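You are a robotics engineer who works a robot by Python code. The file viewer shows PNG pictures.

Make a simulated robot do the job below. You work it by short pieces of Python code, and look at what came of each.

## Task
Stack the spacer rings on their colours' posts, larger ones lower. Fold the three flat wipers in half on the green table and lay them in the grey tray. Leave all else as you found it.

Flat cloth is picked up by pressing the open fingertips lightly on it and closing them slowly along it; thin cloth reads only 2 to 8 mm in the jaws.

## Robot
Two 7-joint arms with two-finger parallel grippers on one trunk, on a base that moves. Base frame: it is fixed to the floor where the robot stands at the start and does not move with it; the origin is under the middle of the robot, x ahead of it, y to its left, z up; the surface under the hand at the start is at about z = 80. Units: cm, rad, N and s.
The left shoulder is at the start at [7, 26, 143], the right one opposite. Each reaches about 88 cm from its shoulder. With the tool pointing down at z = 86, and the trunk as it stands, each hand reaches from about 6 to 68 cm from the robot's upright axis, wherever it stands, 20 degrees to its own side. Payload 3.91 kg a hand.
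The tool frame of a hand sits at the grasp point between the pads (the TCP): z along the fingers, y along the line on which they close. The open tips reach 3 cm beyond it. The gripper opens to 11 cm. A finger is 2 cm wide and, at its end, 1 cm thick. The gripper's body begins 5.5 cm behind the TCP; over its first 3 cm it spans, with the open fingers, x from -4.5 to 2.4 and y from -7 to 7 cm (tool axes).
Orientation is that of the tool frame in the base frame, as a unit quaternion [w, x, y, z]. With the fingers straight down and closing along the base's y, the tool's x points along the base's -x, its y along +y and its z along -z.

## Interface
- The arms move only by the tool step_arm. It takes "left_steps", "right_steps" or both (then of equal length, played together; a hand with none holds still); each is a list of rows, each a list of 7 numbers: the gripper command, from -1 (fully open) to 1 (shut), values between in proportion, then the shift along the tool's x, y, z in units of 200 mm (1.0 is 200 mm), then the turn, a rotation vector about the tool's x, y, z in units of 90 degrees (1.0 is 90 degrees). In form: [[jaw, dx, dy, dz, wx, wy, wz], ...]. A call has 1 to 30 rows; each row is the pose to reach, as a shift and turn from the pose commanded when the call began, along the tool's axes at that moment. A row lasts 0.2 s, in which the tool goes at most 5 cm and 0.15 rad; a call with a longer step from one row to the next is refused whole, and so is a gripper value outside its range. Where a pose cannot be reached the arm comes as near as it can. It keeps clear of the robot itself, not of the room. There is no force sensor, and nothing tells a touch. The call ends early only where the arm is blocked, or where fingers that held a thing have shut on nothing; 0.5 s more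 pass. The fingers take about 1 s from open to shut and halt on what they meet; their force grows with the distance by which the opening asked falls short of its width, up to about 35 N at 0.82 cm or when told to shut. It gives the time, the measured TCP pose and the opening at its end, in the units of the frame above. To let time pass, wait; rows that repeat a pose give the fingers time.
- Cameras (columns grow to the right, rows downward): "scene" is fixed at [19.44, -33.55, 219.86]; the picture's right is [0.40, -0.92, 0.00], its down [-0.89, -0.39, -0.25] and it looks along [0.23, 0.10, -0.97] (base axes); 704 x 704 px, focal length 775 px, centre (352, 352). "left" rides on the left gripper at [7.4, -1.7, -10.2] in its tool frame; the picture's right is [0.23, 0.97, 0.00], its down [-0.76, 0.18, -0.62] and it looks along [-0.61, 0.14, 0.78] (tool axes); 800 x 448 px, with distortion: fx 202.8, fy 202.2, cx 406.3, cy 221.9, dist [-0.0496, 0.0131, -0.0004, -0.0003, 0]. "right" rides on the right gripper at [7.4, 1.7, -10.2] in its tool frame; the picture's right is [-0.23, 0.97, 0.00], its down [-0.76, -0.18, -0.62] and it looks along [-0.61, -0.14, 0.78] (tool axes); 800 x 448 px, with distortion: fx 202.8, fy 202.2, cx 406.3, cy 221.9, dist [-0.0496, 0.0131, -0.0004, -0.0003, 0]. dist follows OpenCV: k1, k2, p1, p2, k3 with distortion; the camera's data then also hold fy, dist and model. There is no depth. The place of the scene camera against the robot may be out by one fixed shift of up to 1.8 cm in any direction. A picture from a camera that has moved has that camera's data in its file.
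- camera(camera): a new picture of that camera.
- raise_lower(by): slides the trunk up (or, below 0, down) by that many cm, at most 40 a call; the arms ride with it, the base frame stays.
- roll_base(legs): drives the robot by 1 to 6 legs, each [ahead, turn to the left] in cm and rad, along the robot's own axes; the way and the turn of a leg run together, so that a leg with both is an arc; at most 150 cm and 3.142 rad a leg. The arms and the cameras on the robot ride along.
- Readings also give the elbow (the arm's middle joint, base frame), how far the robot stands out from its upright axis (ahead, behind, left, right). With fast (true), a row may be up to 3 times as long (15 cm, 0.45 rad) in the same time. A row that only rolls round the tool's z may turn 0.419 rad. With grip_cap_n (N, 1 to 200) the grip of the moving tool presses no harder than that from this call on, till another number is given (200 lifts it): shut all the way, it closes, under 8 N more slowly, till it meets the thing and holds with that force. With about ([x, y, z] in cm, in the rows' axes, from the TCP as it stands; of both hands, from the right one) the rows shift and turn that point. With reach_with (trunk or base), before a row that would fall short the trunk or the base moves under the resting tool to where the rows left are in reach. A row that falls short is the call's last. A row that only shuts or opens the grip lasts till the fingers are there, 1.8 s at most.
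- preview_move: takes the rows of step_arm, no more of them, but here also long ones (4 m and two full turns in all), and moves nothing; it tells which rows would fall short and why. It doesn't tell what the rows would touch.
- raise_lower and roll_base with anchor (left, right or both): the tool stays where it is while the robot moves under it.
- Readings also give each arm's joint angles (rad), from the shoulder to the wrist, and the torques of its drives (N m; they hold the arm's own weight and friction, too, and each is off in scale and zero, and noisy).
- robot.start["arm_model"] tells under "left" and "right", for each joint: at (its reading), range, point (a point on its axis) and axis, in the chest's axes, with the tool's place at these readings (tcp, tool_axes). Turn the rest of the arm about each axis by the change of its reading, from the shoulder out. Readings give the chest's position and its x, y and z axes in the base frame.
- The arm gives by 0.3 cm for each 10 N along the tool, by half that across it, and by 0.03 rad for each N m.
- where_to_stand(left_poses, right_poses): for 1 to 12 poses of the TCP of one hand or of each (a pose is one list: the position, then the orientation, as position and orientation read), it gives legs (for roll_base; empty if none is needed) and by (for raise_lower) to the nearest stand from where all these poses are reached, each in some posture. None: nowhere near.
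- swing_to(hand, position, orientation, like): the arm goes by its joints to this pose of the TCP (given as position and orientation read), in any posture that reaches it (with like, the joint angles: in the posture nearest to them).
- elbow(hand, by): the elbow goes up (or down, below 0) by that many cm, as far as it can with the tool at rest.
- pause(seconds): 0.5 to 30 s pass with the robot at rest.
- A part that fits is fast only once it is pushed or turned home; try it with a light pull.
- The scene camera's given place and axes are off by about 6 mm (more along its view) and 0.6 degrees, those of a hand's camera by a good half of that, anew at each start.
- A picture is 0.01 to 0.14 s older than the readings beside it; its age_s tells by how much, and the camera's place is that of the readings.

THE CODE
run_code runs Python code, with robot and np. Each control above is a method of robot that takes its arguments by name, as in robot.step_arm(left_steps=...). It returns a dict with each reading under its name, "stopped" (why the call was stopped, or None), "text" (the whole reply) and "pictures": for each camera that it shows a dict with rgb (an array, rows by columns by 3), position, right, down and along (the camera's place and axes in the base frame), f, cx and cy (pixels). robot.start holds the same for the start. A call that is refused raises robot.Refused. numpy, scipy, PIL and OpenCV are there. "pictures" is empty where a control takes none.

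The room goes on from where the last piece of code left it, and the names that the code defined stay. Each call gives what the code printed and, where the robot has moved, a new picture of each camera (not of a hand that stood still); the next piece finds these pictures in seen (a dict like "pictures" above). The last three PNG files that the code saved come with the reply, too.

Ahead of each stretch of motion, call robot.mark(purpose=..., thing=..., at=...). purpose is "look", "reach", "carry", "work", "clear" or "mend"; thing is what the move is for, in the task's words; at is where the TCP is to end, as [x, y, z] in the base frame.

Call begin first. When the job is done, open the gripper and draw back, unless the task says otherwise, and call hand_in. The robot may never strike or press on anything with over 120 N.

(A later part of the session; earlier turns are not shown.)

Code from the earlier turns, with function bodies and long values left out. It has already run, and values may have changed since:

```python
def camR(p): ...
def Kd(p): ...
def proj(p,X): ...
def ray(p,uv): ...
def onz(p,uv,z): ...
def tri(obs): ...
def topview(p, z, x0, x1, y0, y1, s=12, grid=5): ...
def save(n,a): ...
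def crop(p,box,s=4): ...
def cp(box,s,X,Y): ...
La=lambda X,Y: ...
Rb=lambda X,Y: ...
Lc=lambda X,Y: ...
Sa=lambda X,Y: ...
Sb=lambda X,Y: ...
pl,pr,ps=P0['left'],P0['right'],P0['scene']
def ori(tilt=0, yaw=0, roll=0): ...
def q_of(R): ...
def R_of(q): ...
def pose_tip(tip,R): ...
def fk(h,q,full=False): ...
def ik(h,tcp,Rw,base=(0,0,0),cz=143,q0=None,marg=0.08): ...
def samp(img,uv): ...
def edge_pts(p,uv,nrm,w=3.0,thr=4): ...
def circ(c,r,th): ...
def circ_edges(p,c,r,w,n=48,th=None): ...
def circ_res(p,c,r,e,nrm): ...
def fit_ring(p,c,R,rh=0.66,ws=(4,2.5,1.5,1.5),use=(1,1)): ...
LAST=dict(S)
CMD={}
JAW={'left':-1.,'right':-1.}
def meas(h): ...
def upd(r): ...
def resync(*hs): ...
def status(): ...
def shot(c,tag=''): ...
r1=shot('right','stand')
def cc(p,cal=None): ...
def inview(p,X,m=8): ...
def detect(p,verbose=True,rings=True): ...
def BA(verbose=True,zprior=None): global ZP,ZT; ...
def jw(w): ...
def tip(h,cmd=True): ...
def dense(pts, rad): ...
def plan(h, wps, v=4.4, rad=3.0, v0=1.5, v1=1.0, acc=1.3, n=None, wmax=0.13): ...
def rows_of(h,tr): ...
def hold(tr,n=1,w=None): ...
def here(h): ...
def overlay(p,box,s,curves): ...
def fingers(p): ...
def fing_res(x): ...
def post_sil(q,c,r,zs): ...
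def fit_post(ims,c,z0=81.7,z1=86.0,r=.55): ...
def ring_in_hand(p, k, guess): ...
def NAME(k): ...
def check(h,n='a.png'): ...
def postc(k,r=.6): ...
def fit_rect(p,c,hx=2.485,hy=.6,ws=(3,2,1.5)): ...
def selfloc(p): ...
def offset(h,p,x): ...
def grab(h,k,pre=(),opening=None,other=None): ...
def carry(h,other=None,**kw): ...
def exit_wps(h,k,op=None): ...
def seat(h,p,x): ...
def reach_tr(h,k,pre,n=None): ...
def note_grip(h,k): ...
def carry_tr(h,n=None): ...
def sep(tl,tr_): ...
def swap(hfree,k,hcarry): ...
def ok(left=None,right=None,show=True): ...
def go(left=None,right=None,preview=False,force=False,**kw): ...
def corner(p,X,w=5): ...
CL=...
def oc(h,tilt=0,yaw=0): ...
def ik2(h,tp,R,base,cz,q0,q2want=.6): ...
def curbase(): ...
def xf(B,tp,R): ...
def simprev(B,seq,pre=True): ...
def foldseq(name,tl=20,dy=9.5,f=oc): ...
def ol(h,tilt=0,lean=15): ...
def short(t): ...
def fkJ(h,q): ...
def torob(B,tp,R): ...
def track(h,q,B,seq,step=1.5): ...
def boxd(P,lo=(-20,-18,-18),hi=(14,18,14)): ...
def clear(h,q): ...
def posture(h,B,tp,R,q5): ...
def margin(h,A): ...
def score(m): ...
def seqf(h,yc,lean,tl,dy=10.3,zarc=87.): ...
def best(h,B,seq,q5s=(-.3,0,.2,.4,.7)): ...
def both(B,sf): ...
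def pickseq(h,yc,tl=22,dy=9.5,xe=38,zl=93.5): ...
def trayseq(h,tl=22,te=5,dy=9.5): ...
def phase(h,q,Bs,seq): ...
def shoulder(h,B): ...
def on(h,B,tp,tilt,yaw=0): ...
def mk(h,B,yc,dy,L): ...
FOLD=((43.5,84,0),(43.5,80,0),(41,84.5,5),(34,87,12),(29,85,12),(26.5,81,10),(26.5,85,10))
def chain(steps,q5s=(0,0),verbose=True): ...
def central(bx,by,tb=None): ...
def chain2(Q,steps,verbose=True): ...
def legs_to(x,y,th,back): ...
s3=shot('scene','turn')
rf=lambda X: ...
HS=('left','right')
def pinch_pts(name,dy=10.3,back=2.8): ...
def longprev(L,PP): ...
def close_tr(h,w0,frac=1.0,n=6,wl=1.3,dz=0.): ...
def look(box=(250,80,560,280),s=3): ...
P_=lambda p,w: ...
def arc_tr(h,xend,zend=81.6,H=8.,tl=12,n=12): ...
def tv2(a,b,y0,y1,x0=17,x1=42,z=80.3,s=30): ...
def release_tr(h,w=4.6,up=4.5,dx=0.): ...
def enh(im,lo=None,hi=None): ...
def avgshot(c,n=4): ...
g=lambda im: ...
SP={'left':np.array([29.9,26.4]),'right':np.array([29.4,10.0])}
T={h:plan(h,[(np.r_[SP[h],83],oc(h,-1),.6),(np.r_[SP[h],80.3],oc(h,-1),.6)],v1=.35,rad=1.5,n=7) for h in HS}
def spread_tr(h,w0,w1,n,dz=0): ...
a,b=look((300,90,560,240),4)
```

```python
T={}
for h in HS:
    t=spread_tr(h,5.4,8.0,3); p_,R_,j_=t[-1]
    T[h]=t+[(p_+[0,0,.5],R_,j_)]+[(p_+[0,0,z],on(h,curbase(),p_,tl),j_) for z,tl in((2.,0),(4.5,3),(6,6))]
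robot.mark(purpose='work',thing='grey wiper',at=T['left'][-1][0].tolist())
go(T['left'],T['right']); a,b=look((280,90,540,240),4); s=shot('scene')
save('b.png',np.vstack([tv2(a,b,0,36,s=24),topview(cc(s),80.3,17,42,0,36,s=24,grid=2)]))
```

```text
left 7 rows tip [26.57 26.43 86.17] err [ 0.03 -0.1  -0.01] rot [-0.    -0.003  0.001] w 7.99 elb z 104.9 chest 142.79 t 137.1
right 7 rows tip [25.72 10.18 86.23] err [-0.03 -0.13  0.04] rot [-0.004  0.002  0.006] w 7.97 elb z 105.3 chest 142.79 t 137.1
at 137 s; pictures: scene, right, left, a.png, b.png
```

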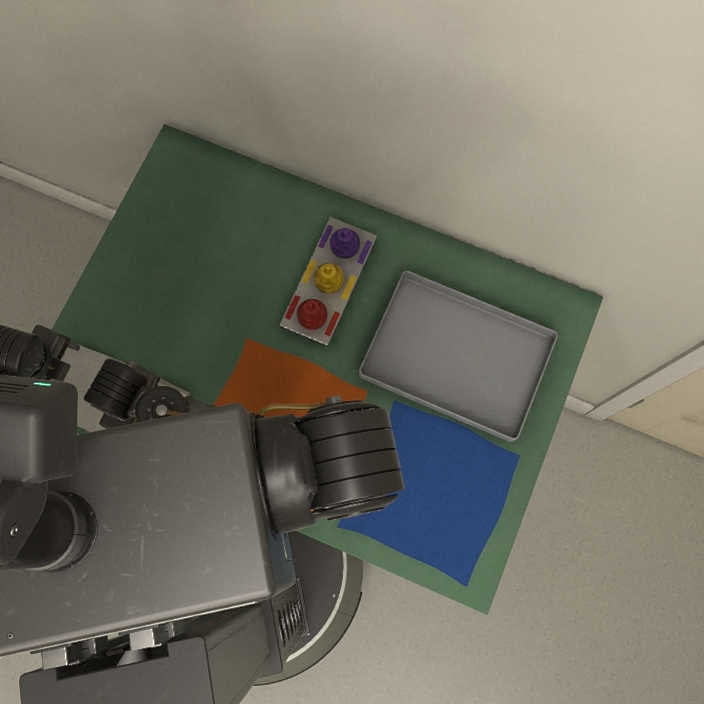

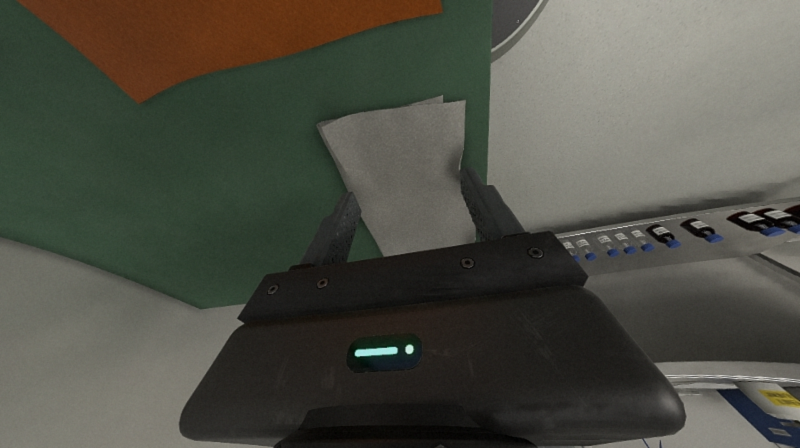

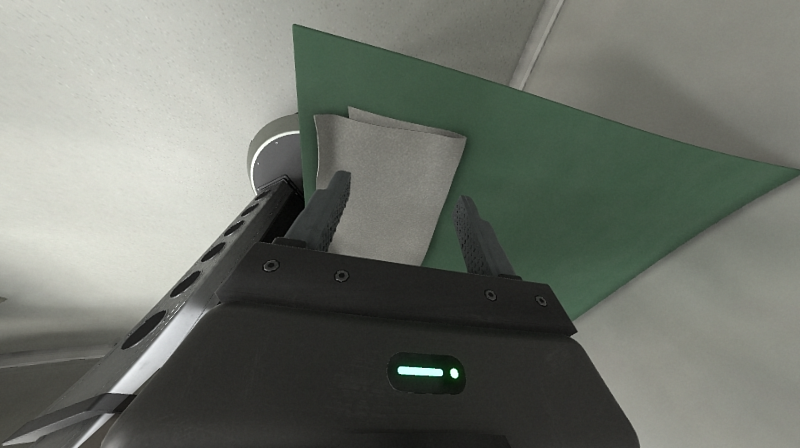

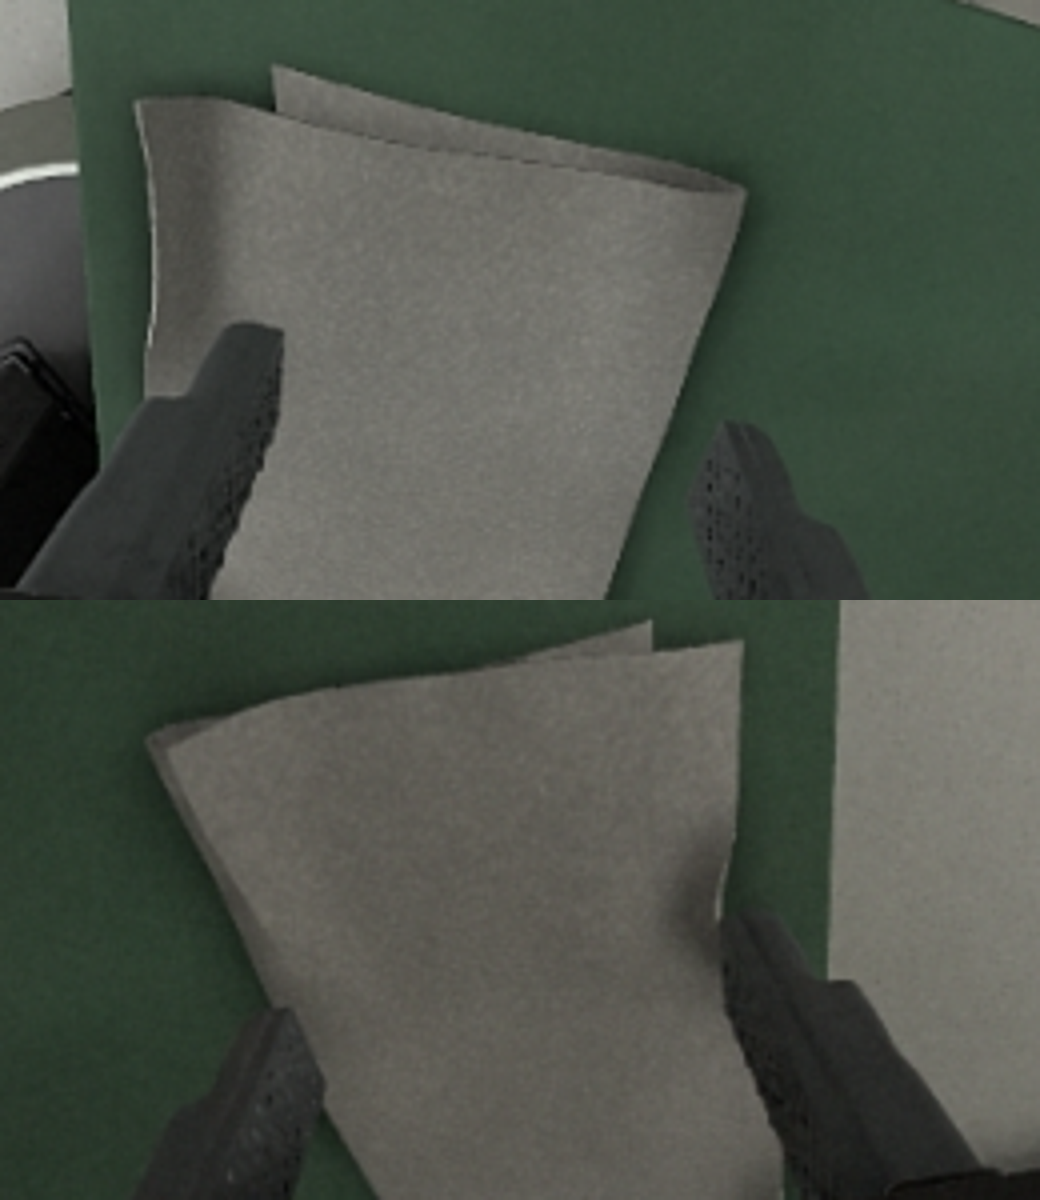

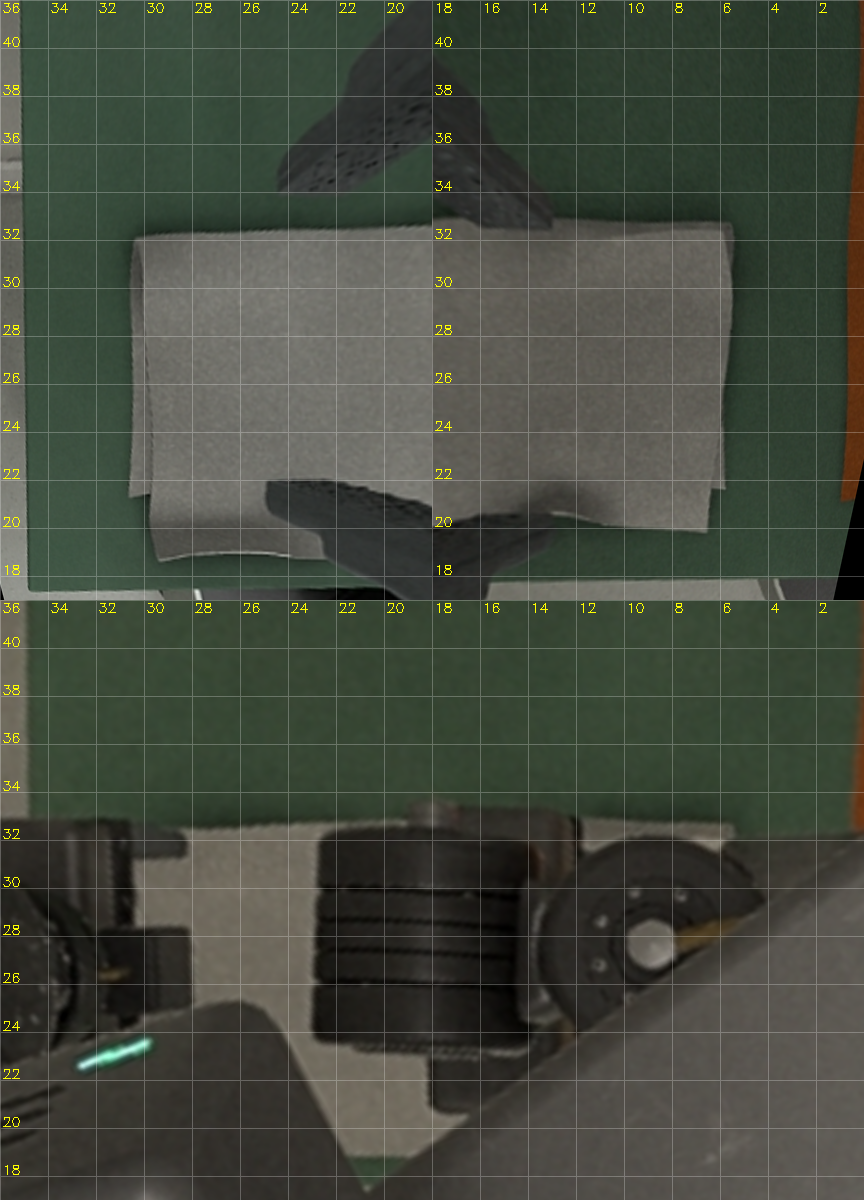

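```python
def turn_to(th):
    r=robot.roll_base(legs=[[0,float(th-curbase()[2])]]); upd(r); resync(); print(np.round(curbase(),3),r['stopped']); assert not r['stopped']
def sim(h,tr):
    C=curbase(); o,A=track(h,LAST[h+'_joint angles'],C,[(p+3*R[:,2],R) for p,R,j in tr],2.5); return np.round(margin(h,A),2),np.round(o[-1],2)
PP=pinch_pts('orange',9.5,3.1)
robot.mark(purpose='reach',thing='orange wiper',at=[*PP['left'],82.8])
turn_to(0.0); B=curbase(); status()
ZC=79.8
def approach(PP,w=4.5,z=ZC,tl=-.5):
    T={}
    for h in HS:
        T[h]=lambda n,h=h:plan(h,[(np.r_[PP[h],84],oc(h,tl),w),(np.r_[PP[h],z],oc(h,tl),w)],v1=.35,rad=2,n=n)
    n=max(len(T[h](None)) for h in HS); return {h:T[h](n) for h in HS}
T=approach(PP)
for h in HS: print(len(T[h]),sim(h,T[h]))
a,b=shot('left'),shot('right')
for p_,nm in((a,'FL'),(a,'NL'),(b,'FR'),(b,'NR')):
    X=np.r_[CL['orange'][nm],80.]
    if inview(cc(p_),X): print(p_['cam'],nm,onz(cc(p_),corner(p_,X,5),80.)[0],X)
go(T['left'],T['right'])
```

```text
[  5.74  -12.06   -0.004 142.79 ] None
left tip [45.18  6.91 86.11] w 7.99 elb [12.9, 11.1, 104.9] q [-0.08, -0.075, -0.005, 1.847, -0.51, -1.676, -1.693]
right tip [35.   -5.81 86.2 ] w 7.97 elb [16.2, -33.3, 105.3] q [0.049, -0.059, -0.993, 1.682, 0.082, -1.655, -0.037]
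chest [5.74, -12.06, 142.79] base [5.78, -12.1, -0.001] t 139.5 stopped None
9 (array([1.69, 0.19, 0.  , 0.07]), array([ 0.02, -0.01, -0.43,  1.54, -0.21, -1.57, -0.92,  0.  ]))
9 (array([0.7 , 0.19, 0.  , 0.08]), array([ 0.03, -0.02, -0.44,  1.54, -0.25, -1.57, -0.88,  0.  ]))
left FL [46.109  0.567 80.   ] [46.45  0.58 80.  ]
left NL [21.3  0.9 80. ] [21.3  0.9 80. ]
right FR [ 46.264 -24.368  80.   ] [ 46.25 -24.4   80.  ]
left 9 rows tip [43.39 -2.46 80.19] err [ 0.06 -0.05  0.39] rot [-0.001 -0.007  0.003] w 4.38 elb z 105.0 chest 142.8 t 142.1
right 9 rows tip [ 43.27 -21.44  80.09] err [ 0.1  -0.03  0.29] rot [ 0.    -0.006  0.003] w 4.35 elb z 105.1 chest 142.8 t 142.1
at 142 s; pictures: scene, right, left
```

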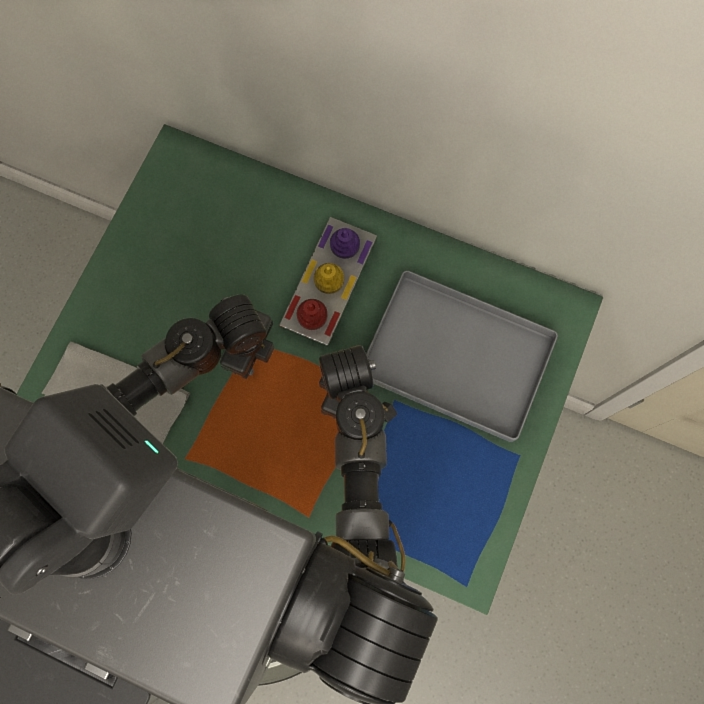

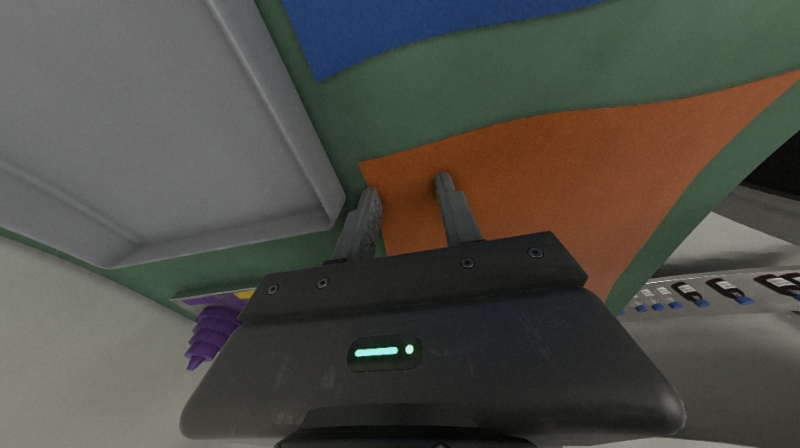

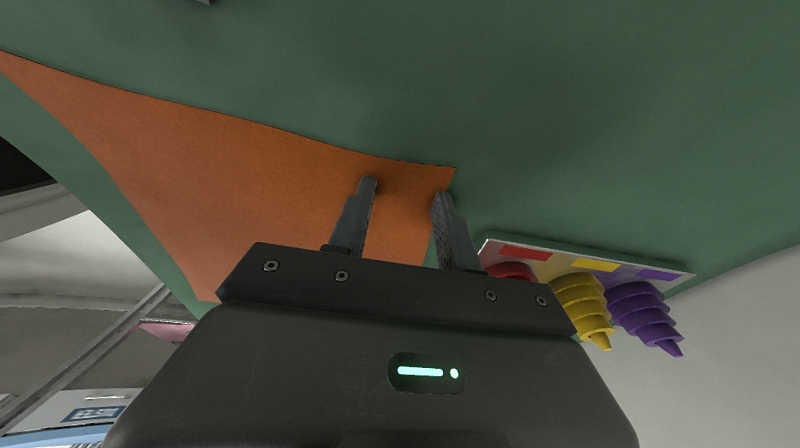

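```python
robot.mark(purpose='work',thing='orange wiper',at=[PP['left'][0]-1,PP['left'][1],82.8])
go(*[close_tr(h,4.5,frac=.5) for h in HS]); a,b=look()
def tv2(a,b,y0,y1,x0=17,x1=42,z=80.3,s=30,grid=2):
    ym=(y0+y1)/2
    return np.hstack([topview(cc(a),z,x0,x1,ym,y1,s=s,grid=grid),topview(cc(b),z,x0,x1,y0,ym,s=s,grid=grid)])
save('b.png',tv2(a,b,-30,6,17,47,80,s=24,grid=1))
```

```text
left 8 rows tip [42.71 -2.49 80.19] err [ 0.41 -0.08  0.39] rot [-0.003 -0.009  0.006] w 0.32 elb z 105.0 chest 142.8 t 143.8
right 8 rows tip [ 42.51 -21.33  80.1 ] err [0.36 0.08 0.3 ] rot [ 0.003 -0.006  0.001] w 0.22 elb z 105.0 chest 142.8 t 143.8
at 144 s; pictures: scene, right, left, a.png, b.png
```

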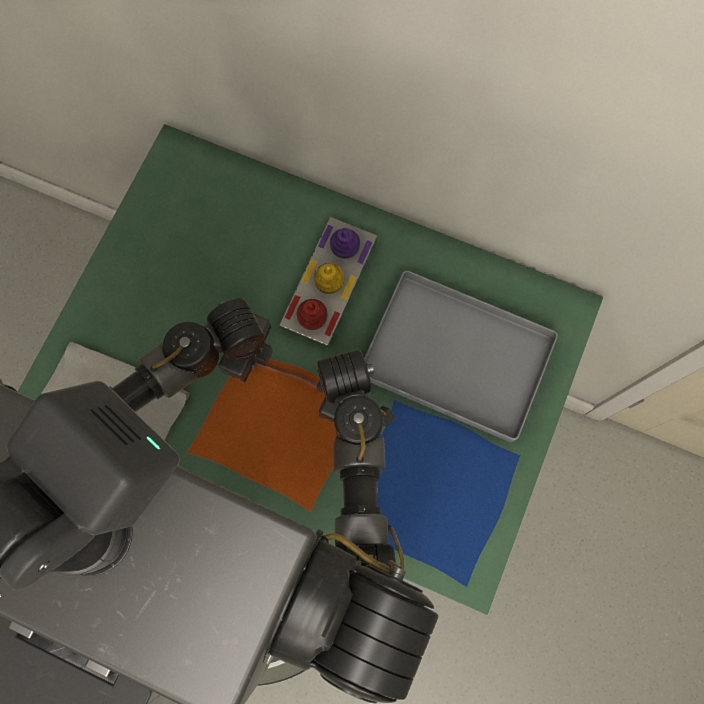

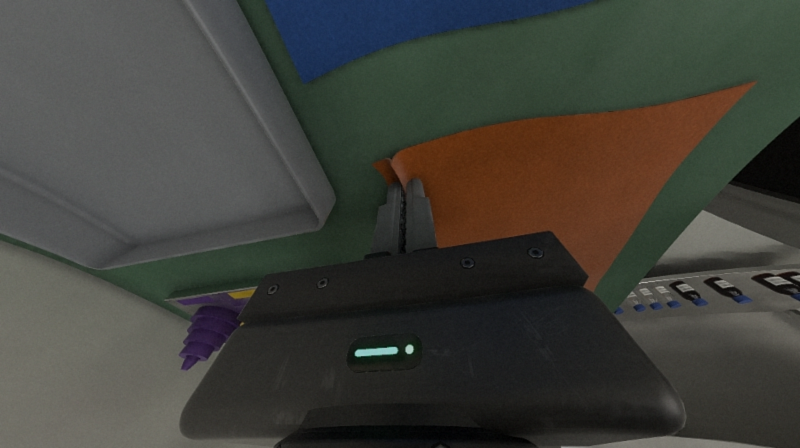

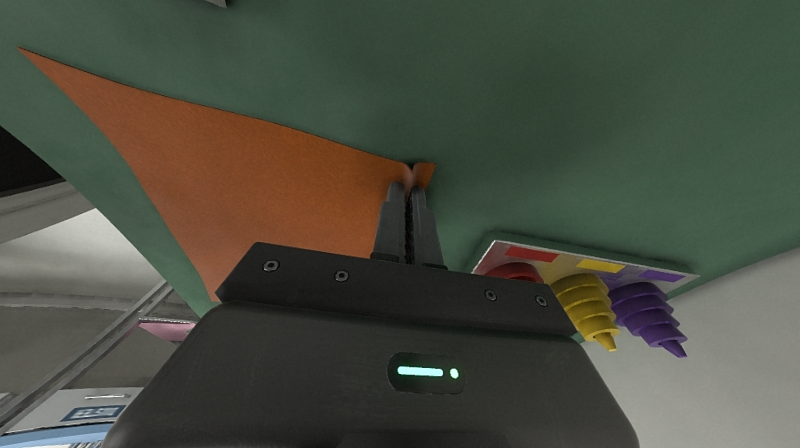

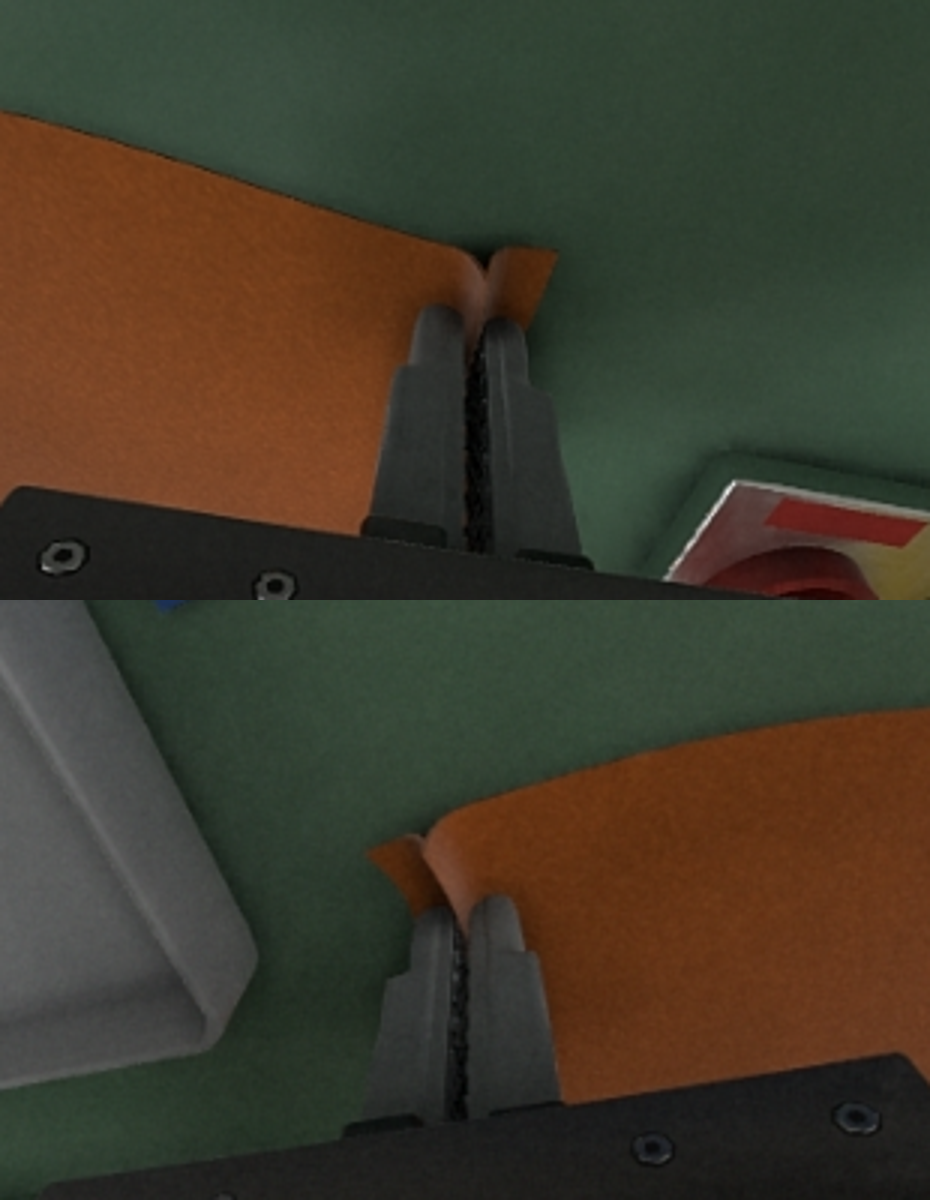

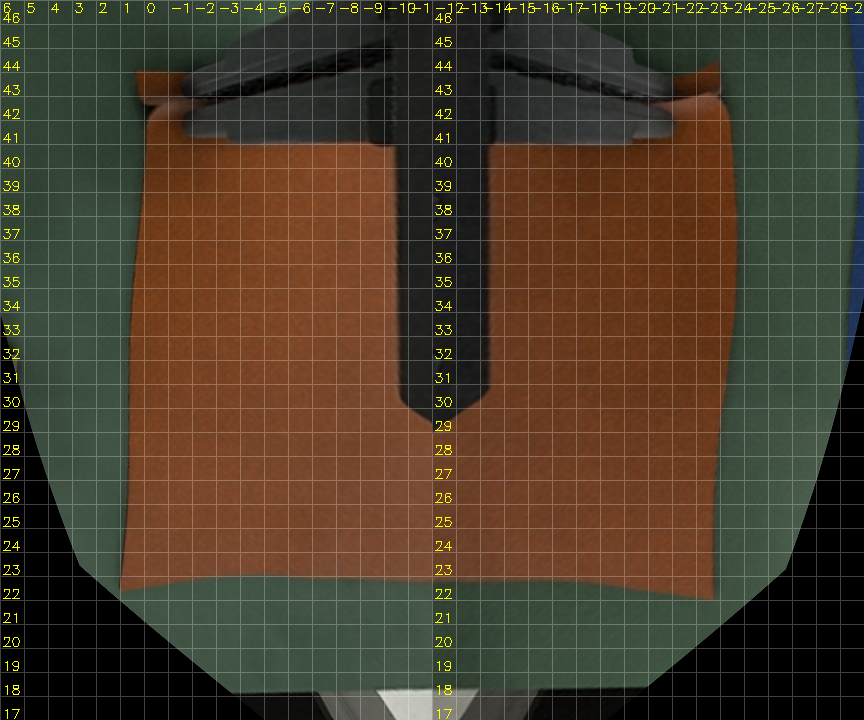

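```python
def arc_tr(h,xend,dy=0,zend=81.6,H=7.5,tl=10,n=11):
    a=tip(h,False); B=curbase(); xc=(a[0]+xend)/2; ra=(a[0]-xend)/2; out=[]
    for s in np.linspace(0,1,n+1)[1:]:
        u=s+.5*np.sin(2*np.pi*s)/(-2*np.pi); th=np.pi*u; lin=.25
        p=np.array([xc+ra*((1-lin)*np.cos(th)+lin*(1-2*u)),a[1]+dy*u,80.1+(zend-80.1)*u+(H-(zend-80.1)/2)*np.sin(th)])
        R=on(h,B,p,tl*min(1,u*1.8)); out.append((p-3*R[:,2],R,1.))
    return out
XE={'left':30.0,'right':29.4}
T={h:arc_tr(h,XE[h],.45) for h in HS}
for h in HS: print(sim(h,T[h]))
robot.mark(purpose='work',thing='orange wiper',at=T['left'][-1][0].tolist())
go(T['left'],T['right']); a,b=shot('left'),shot('right'); im1=tv2(a,b,-30,6,19,39,s=26)
go(*[release_tr(h,4.6,2.6) for h in HS]); a,b=look((280,90,540,240),4)
save('b.png',np.vstack([im1,tv2(a,b,-30,6,19,39,s=26)]))
```

```text
(array([2.18, 0.14, 0.  , 0.11]), array([-0.27,  0.28, -0.69,  1.95, -0.2 , -1.39, -0.62,  0.  ]))
(array([2.09, 0.15, 0.  , 0.11]), array([-0.23,  0.28, -0.75,  1.94, -0.25, -1.39, -0.53,  0.  ]))
left 11 rows tip [29.97 -1.98 81.65] err [-0.03  0.05  0.05] rot [-0.    -0.003  0.003] w 0.28 elb z 106.6 chest 142.81 t 146.4
right 11 rows tip [ 29.36 -20.91  81.61] err [-0.04 -0.03  0.01] rot [ 0.001 -0.005  0.003] w 0.22 elb z 106.4 chest 142.81 t 146.4
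left 4 rows tip [29.94 -1.96 84.22] err [-0.06  0.07  0.02] rot [-0.    -0.003  0.003] w 4.56 elb z 106.6 chest 142.8 t 148.1
right 4 rows tip [ 29.39 -20.88  84.21] err [-0.01 -0.    0.01] rot [ 0.001 -0.002  0.003] w 4.63 elb z 106.4 chest 142.8 t 148.1
at 148 s; pictures: scene, right, left, a.png, b.png
```

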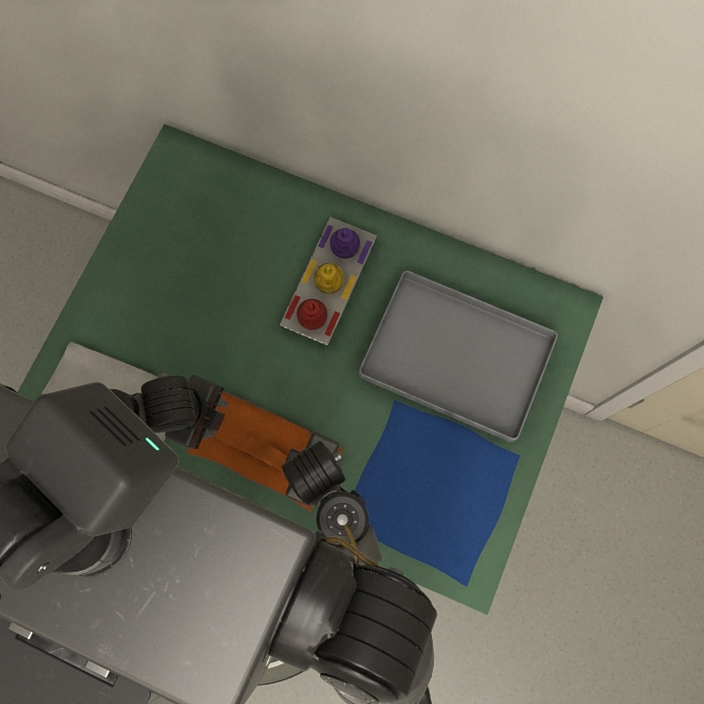

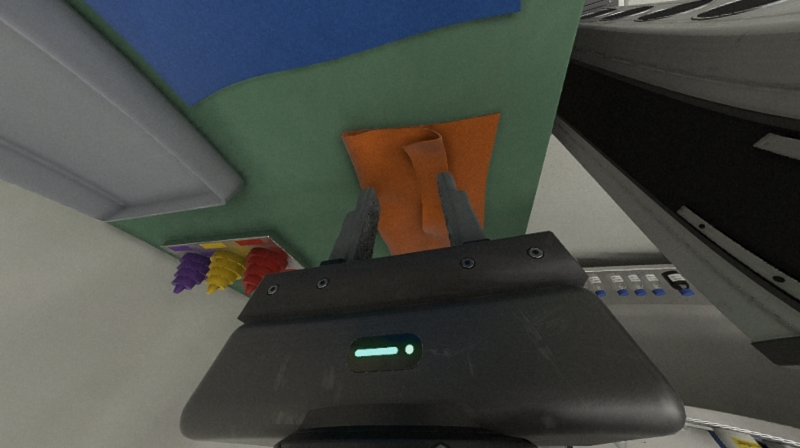

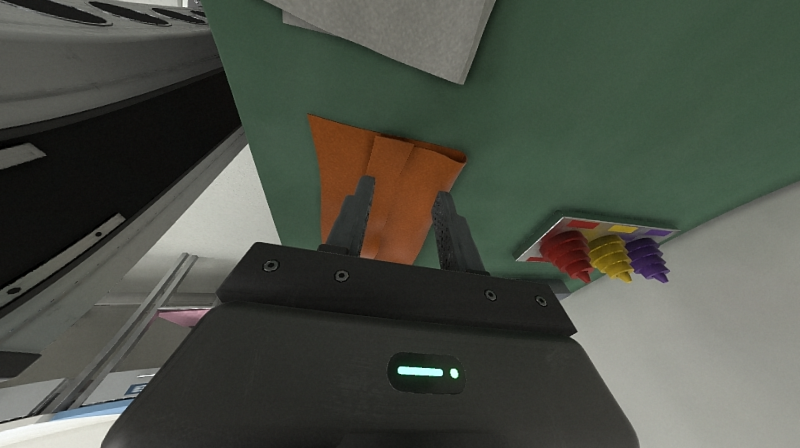

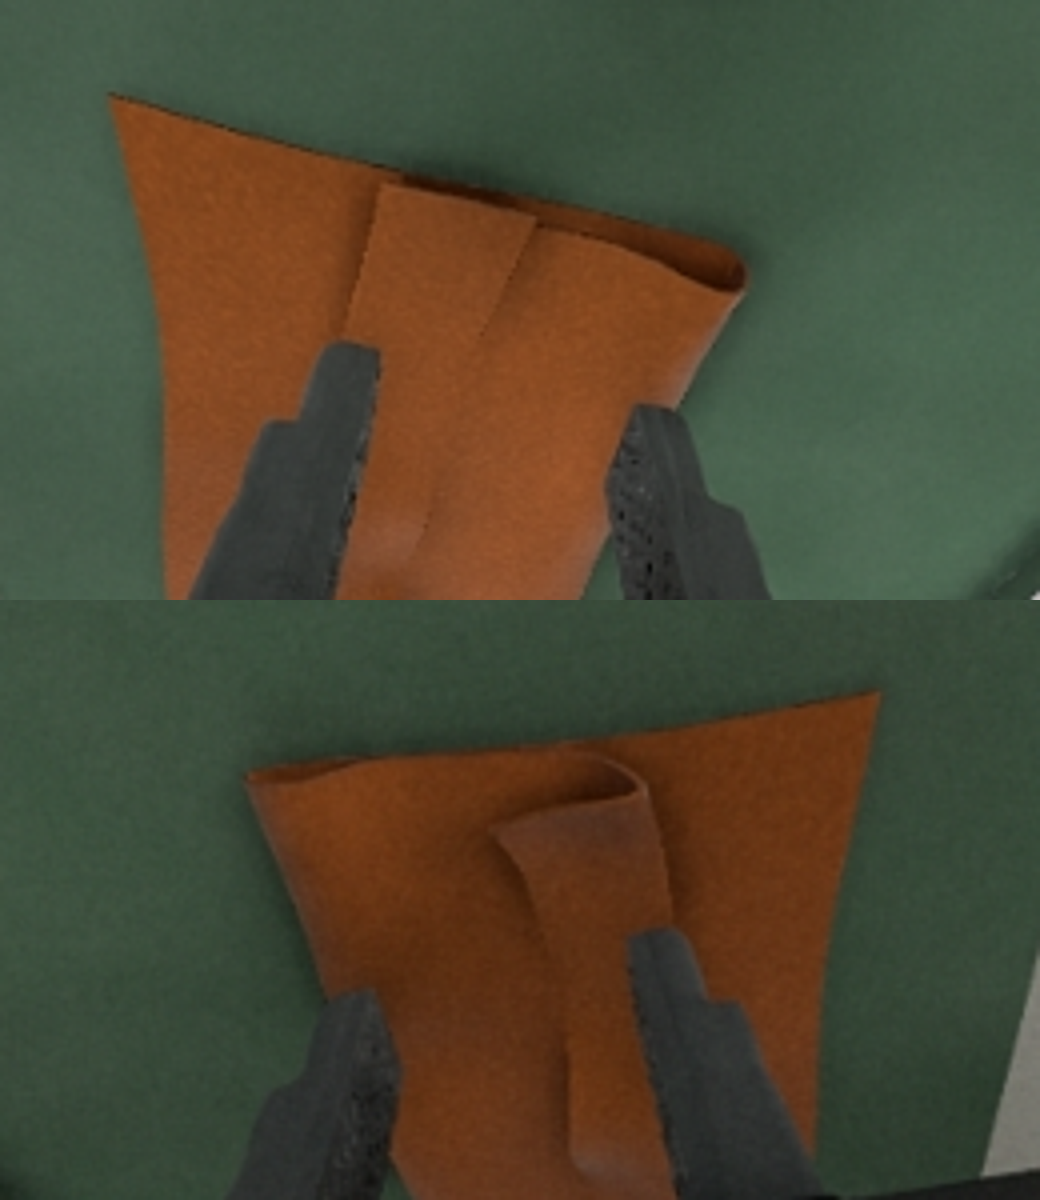

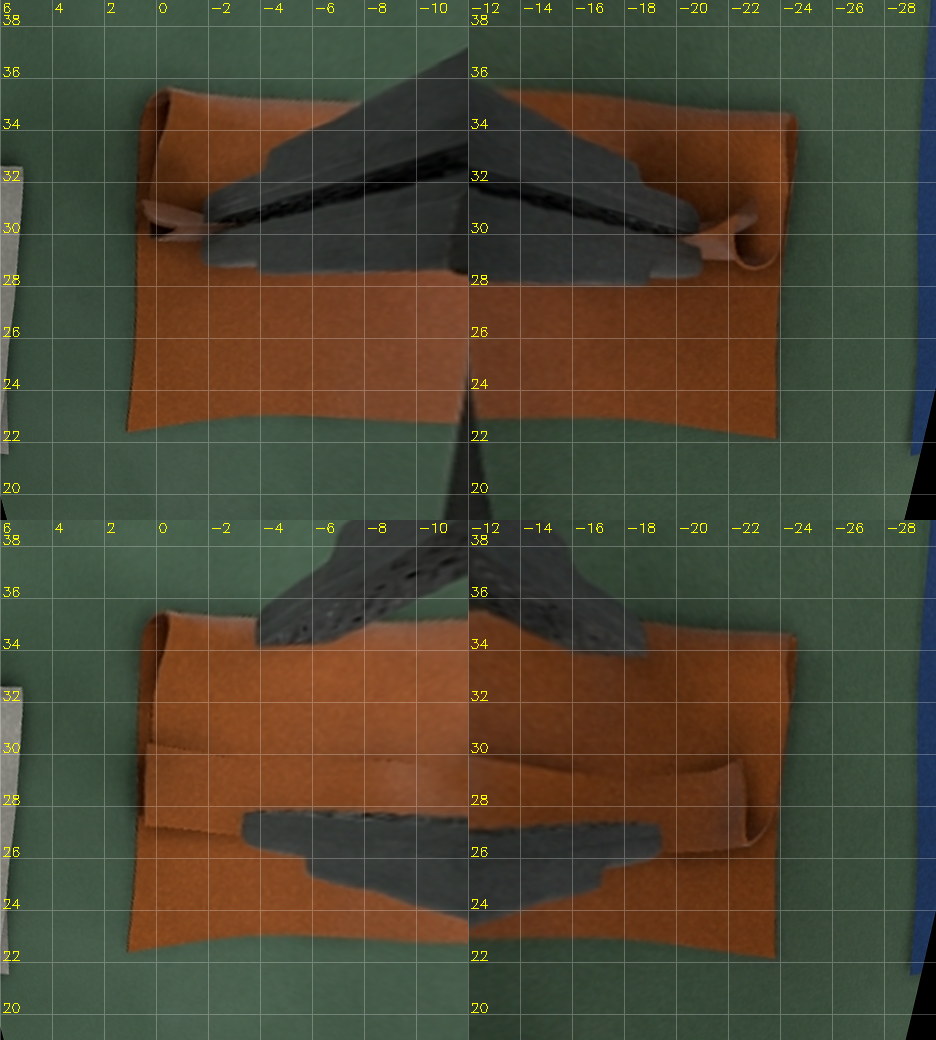

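```python
ZS={'left':80.12,'right':80.07}
def smooth(SP,w1=7.0,name='',zup=6):
    T={}
    for h in HS:
        R=oc(h,-1); t=plan(h,[(np.r_[SP[h],83.3],R,1.3),(np.r_[SP[h],ZS[h]],R,.7)],v1=.35,rad=1.2,n=6); T[h]=hold(t,1)
    robot.mark(purpose='work',thing=name,at=[*SP['left'],83.1])
    go(T['left'],T['right'])
    for h in HS:
        t=spread_tr(h,.7,w1,8); p_,R_,j_=t[-1]
        T[h]=t+[(p_+[0,0,.5],R_,j_)]+[(p_+[0,0,z],on(h,curbase(),p_,tl),j_) for z,tl in((2.,0),(zup-1.5,3),(zup,6))]
    robot.mark(purpose='work',thing=name,at=T['left'][-1][0].tolist())
    go(T['left'],T['right'])
smooth({'left':np.array([32.1,-2.2]),'right':np.array([31.3,-20.6])},7.0,'orange wiper')
a,b=look((280,70,540,240),4); s=shot('scene')
save('b.png',np.vstack([tv2(a,b,-30,6,19,39,s=26),topview(cc(s),80.3,19,39,-30,6,s=26,grid=2)]))
```

```text
left 7 rows tip [32.06 -2.22 80.29] err [-0.04 -0.02  0.17] rot [ 0.003 -0.003  0.003] w 0.69 elb z 105.2 chest 142.79 t 150.1
right 7 rows tip [ 31.32 -20.57  80.18] err [0.02 0.03 0.11] rot [ 0.003 -0.003  0.003] w 0.66 elb z 105.2 chest 142.79 t 150.1
left 12 rows tip [29.25 -2.39 86.25] err [0.03 0.03 0.05] rot [0.    0.004 0.001] w 7.01 elb z 106.2 chest 142.79 t 153.5
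right 12 rows tip [ 28.45 -20.37  86.17] err [ 0.04 -0.    0.03] rot [0.003 0.003 0.   ] w 6.99 elb z 106.1 chest 142.79 t 153.5
at 154 s; pictures: scene, right, left, a.png, b.png
```

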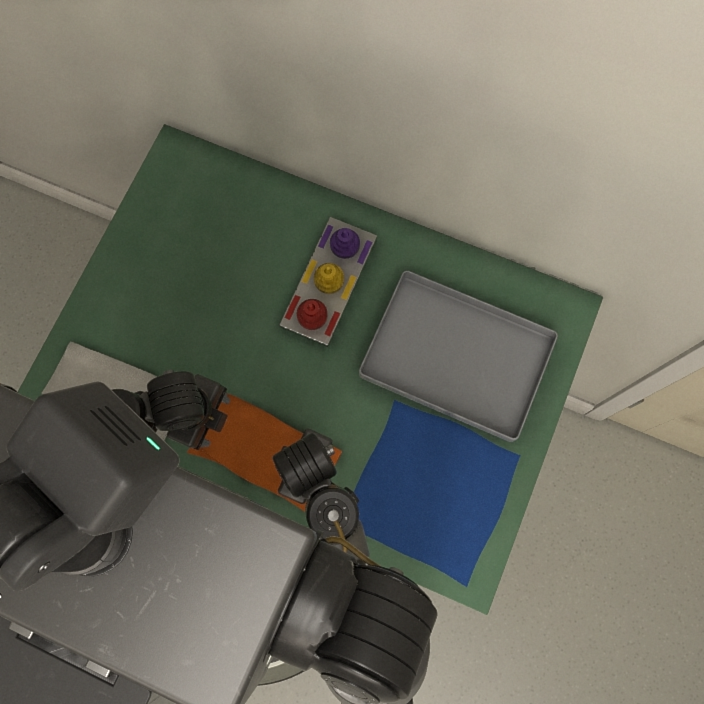

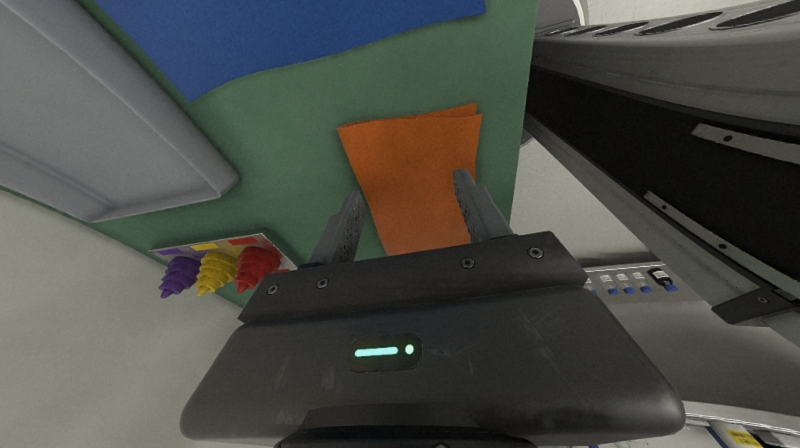

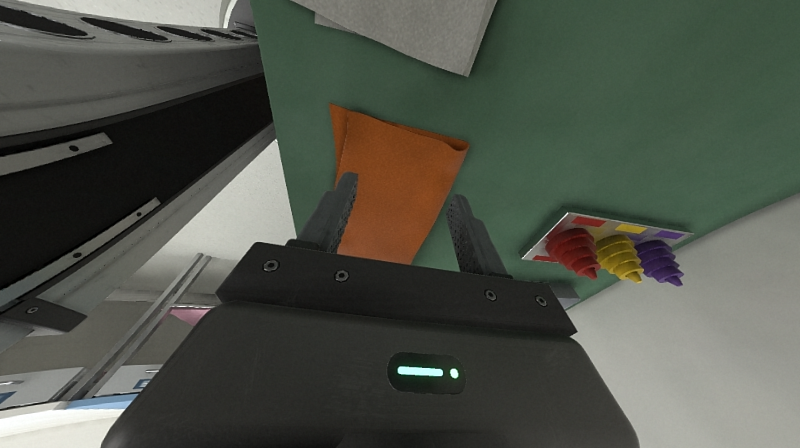

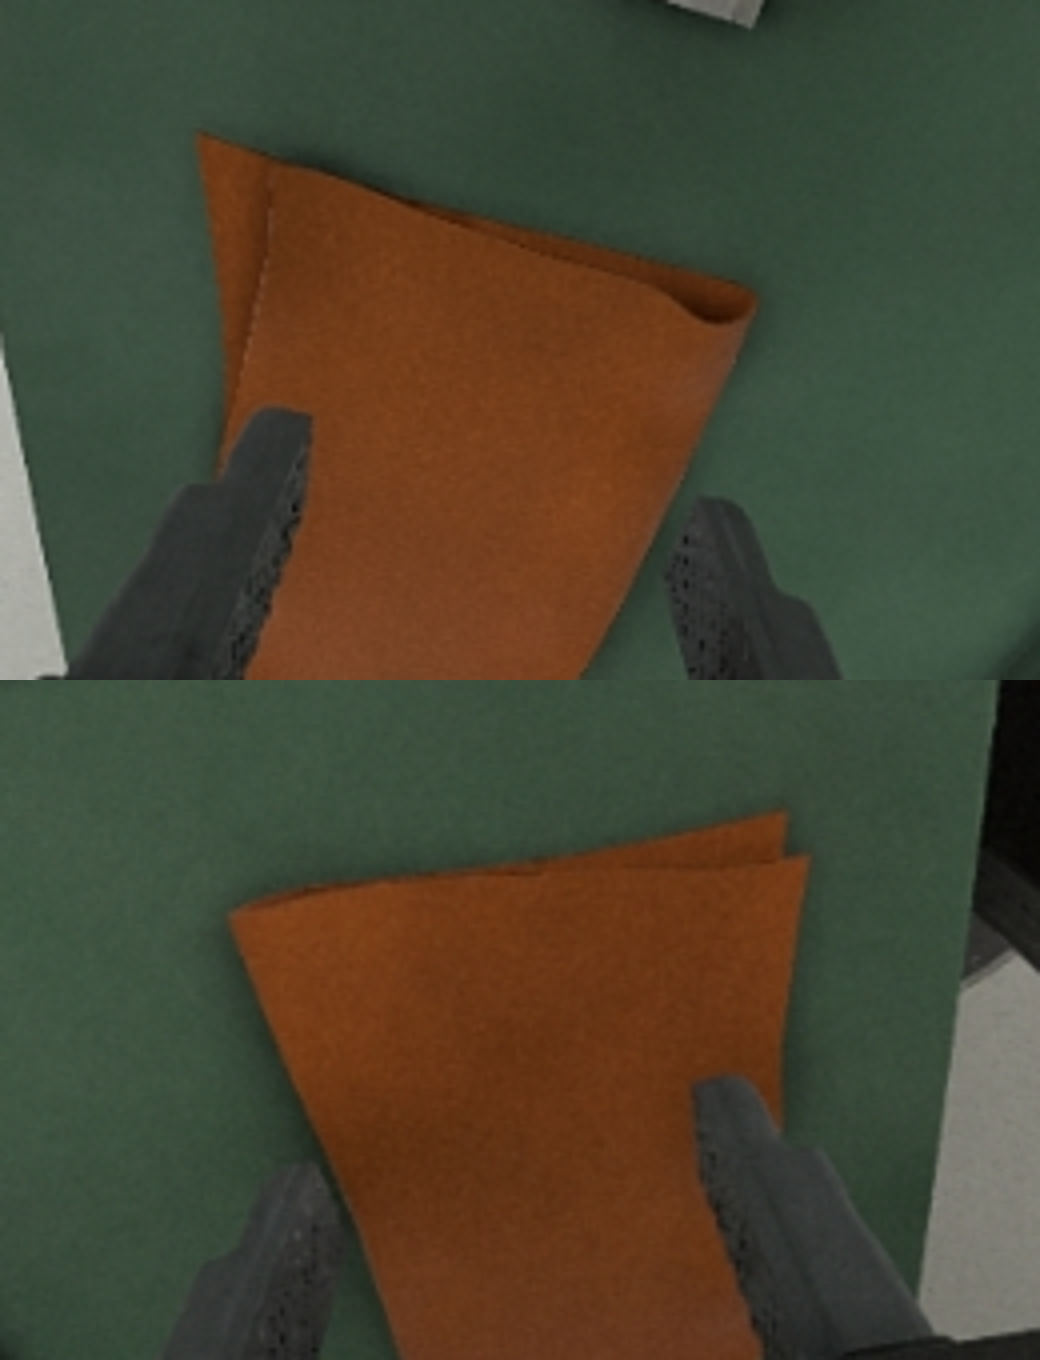

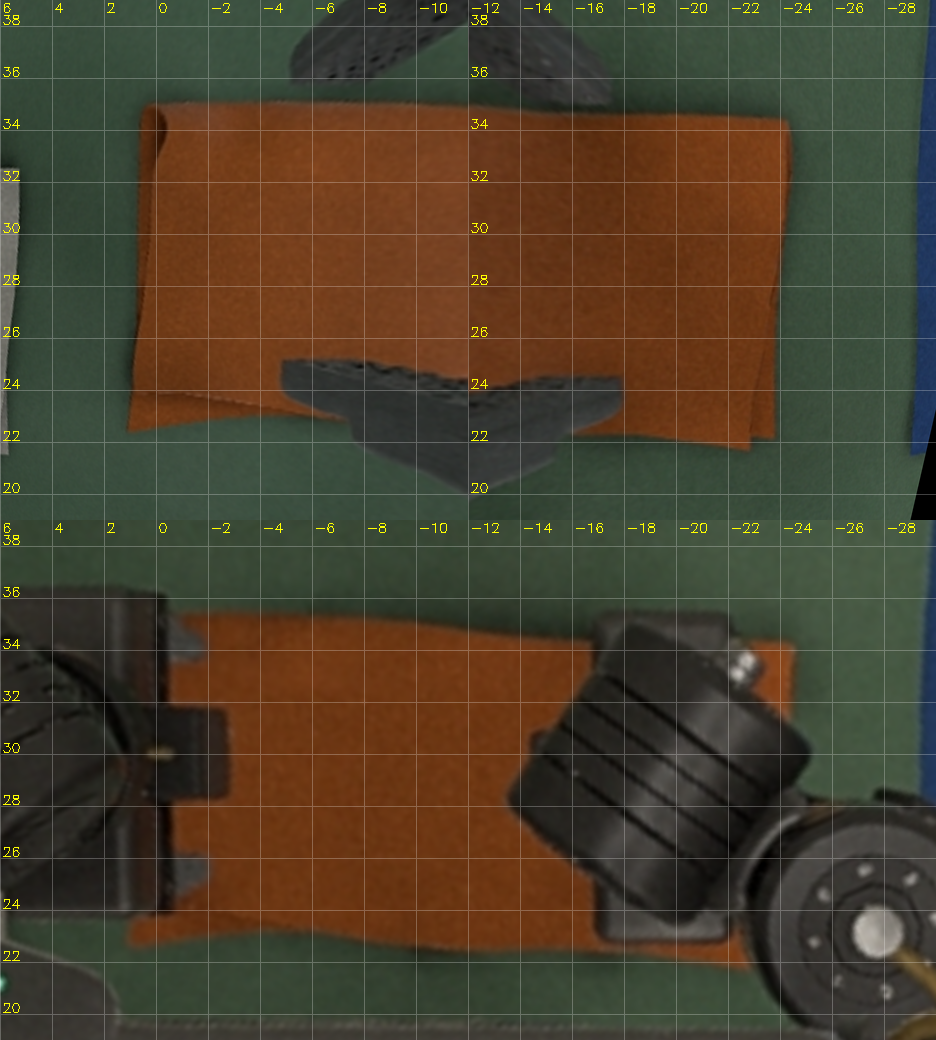

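```python
cand=[pr,r1,b,s3]
print([p_['tag'] for p_ in cand])
save('a.png',np.vstack([topview(cc(p_),83.0,44,53,-56,-18,s=32,grid=1) for p_ in(pr,b,s3)]+[topview(cc(b),79.85,44,53,-56,-18,s=32,grid=1)]))
```

```text
['start', 'stand', '', 'turn']
at 154 s; pictures: a.png
```

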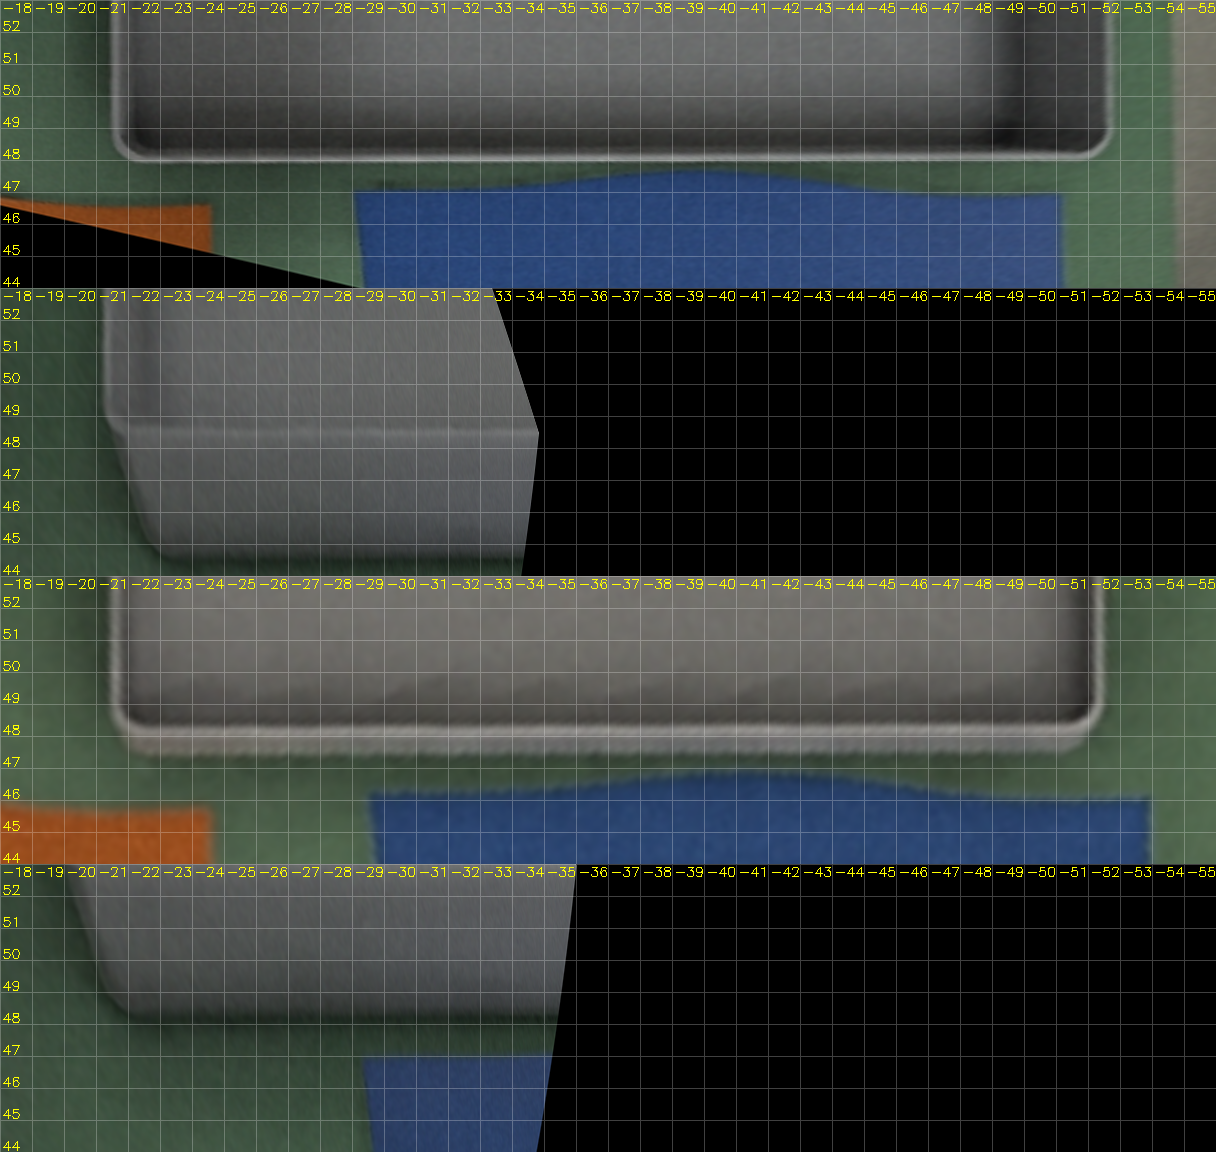

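```python
PP={'left':np.array([43.35,-32.35]),'right':np.array([43.3,-51.35])}
for th in(-.55,-.62,-.69):
    B=(*curbase()[:2],th,curbase()[3]); print(th,[np.round(margin(h,track(h,LAST[h+'_joint angles'],B,mk(h,B,-41.85,9.5,FOLD),2.5)[1]),2) for h in HS])
robot.mark(purpose='reach',thing='blue wiper',at=[*PP['left'],82.8])
turn_to(-.63); B=curbase()
T=approach(PP,z=79.82)
for h in HS: print(len(T[h]),sim(h,T[h]))
go(T['left'],T['right'])
a,b=shot('left'),shot('right'); save('b.png',tv2(a,b,-60,-24,30,52,80,s=24,grid=1))
```

```text
-0.55 [array([-0.52,  0.17,  0.  ,  0.09]), array([0.81, 0.18, 0.  , 0.13])]
-0.62 [array([0.26, 0.17, 0.  , 0.09]), array([0.25, 0.18, 0.  , 0.15])]
-0.69 [array([1.05, 0.16, 0.  , 0.09]), array([-0.31,  0.16,  0.  ,  0.17])]
[  5.75  -12.03   -0.629 142.79 ] None
11 (array([0.25, 0.16, 0.  , 0.08]), array([ 0.16, -0.1 , -0.5 ,  1.34, -0.02, -1.53, -0.42,  0.  ]))
11 (array([0.2 , 0.18, 0.  , 0.15]), array([ 0.48, -0.09, -0.34,  0.9 , -0.4 , -1.38, -1.47,  0.  ]))
left 11 rows tip [ 43.37 -32.43  80.19] err [ 0.02 -0.08  0.37] rot [ 0.001 -0.004  0.003] w 4.4 elb z 106.2 chest 142.8 t 158.9
right 11 rows tip [ 43.37 -51.38  80.09] err [ 0.07 -0.03  0.27] rot [-0.006 -0.009 -0.003] w 4.3 elb z 110.7 chest 142.8 t 158.9
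at 159 s; pictures: scene, right, left, b.png
```

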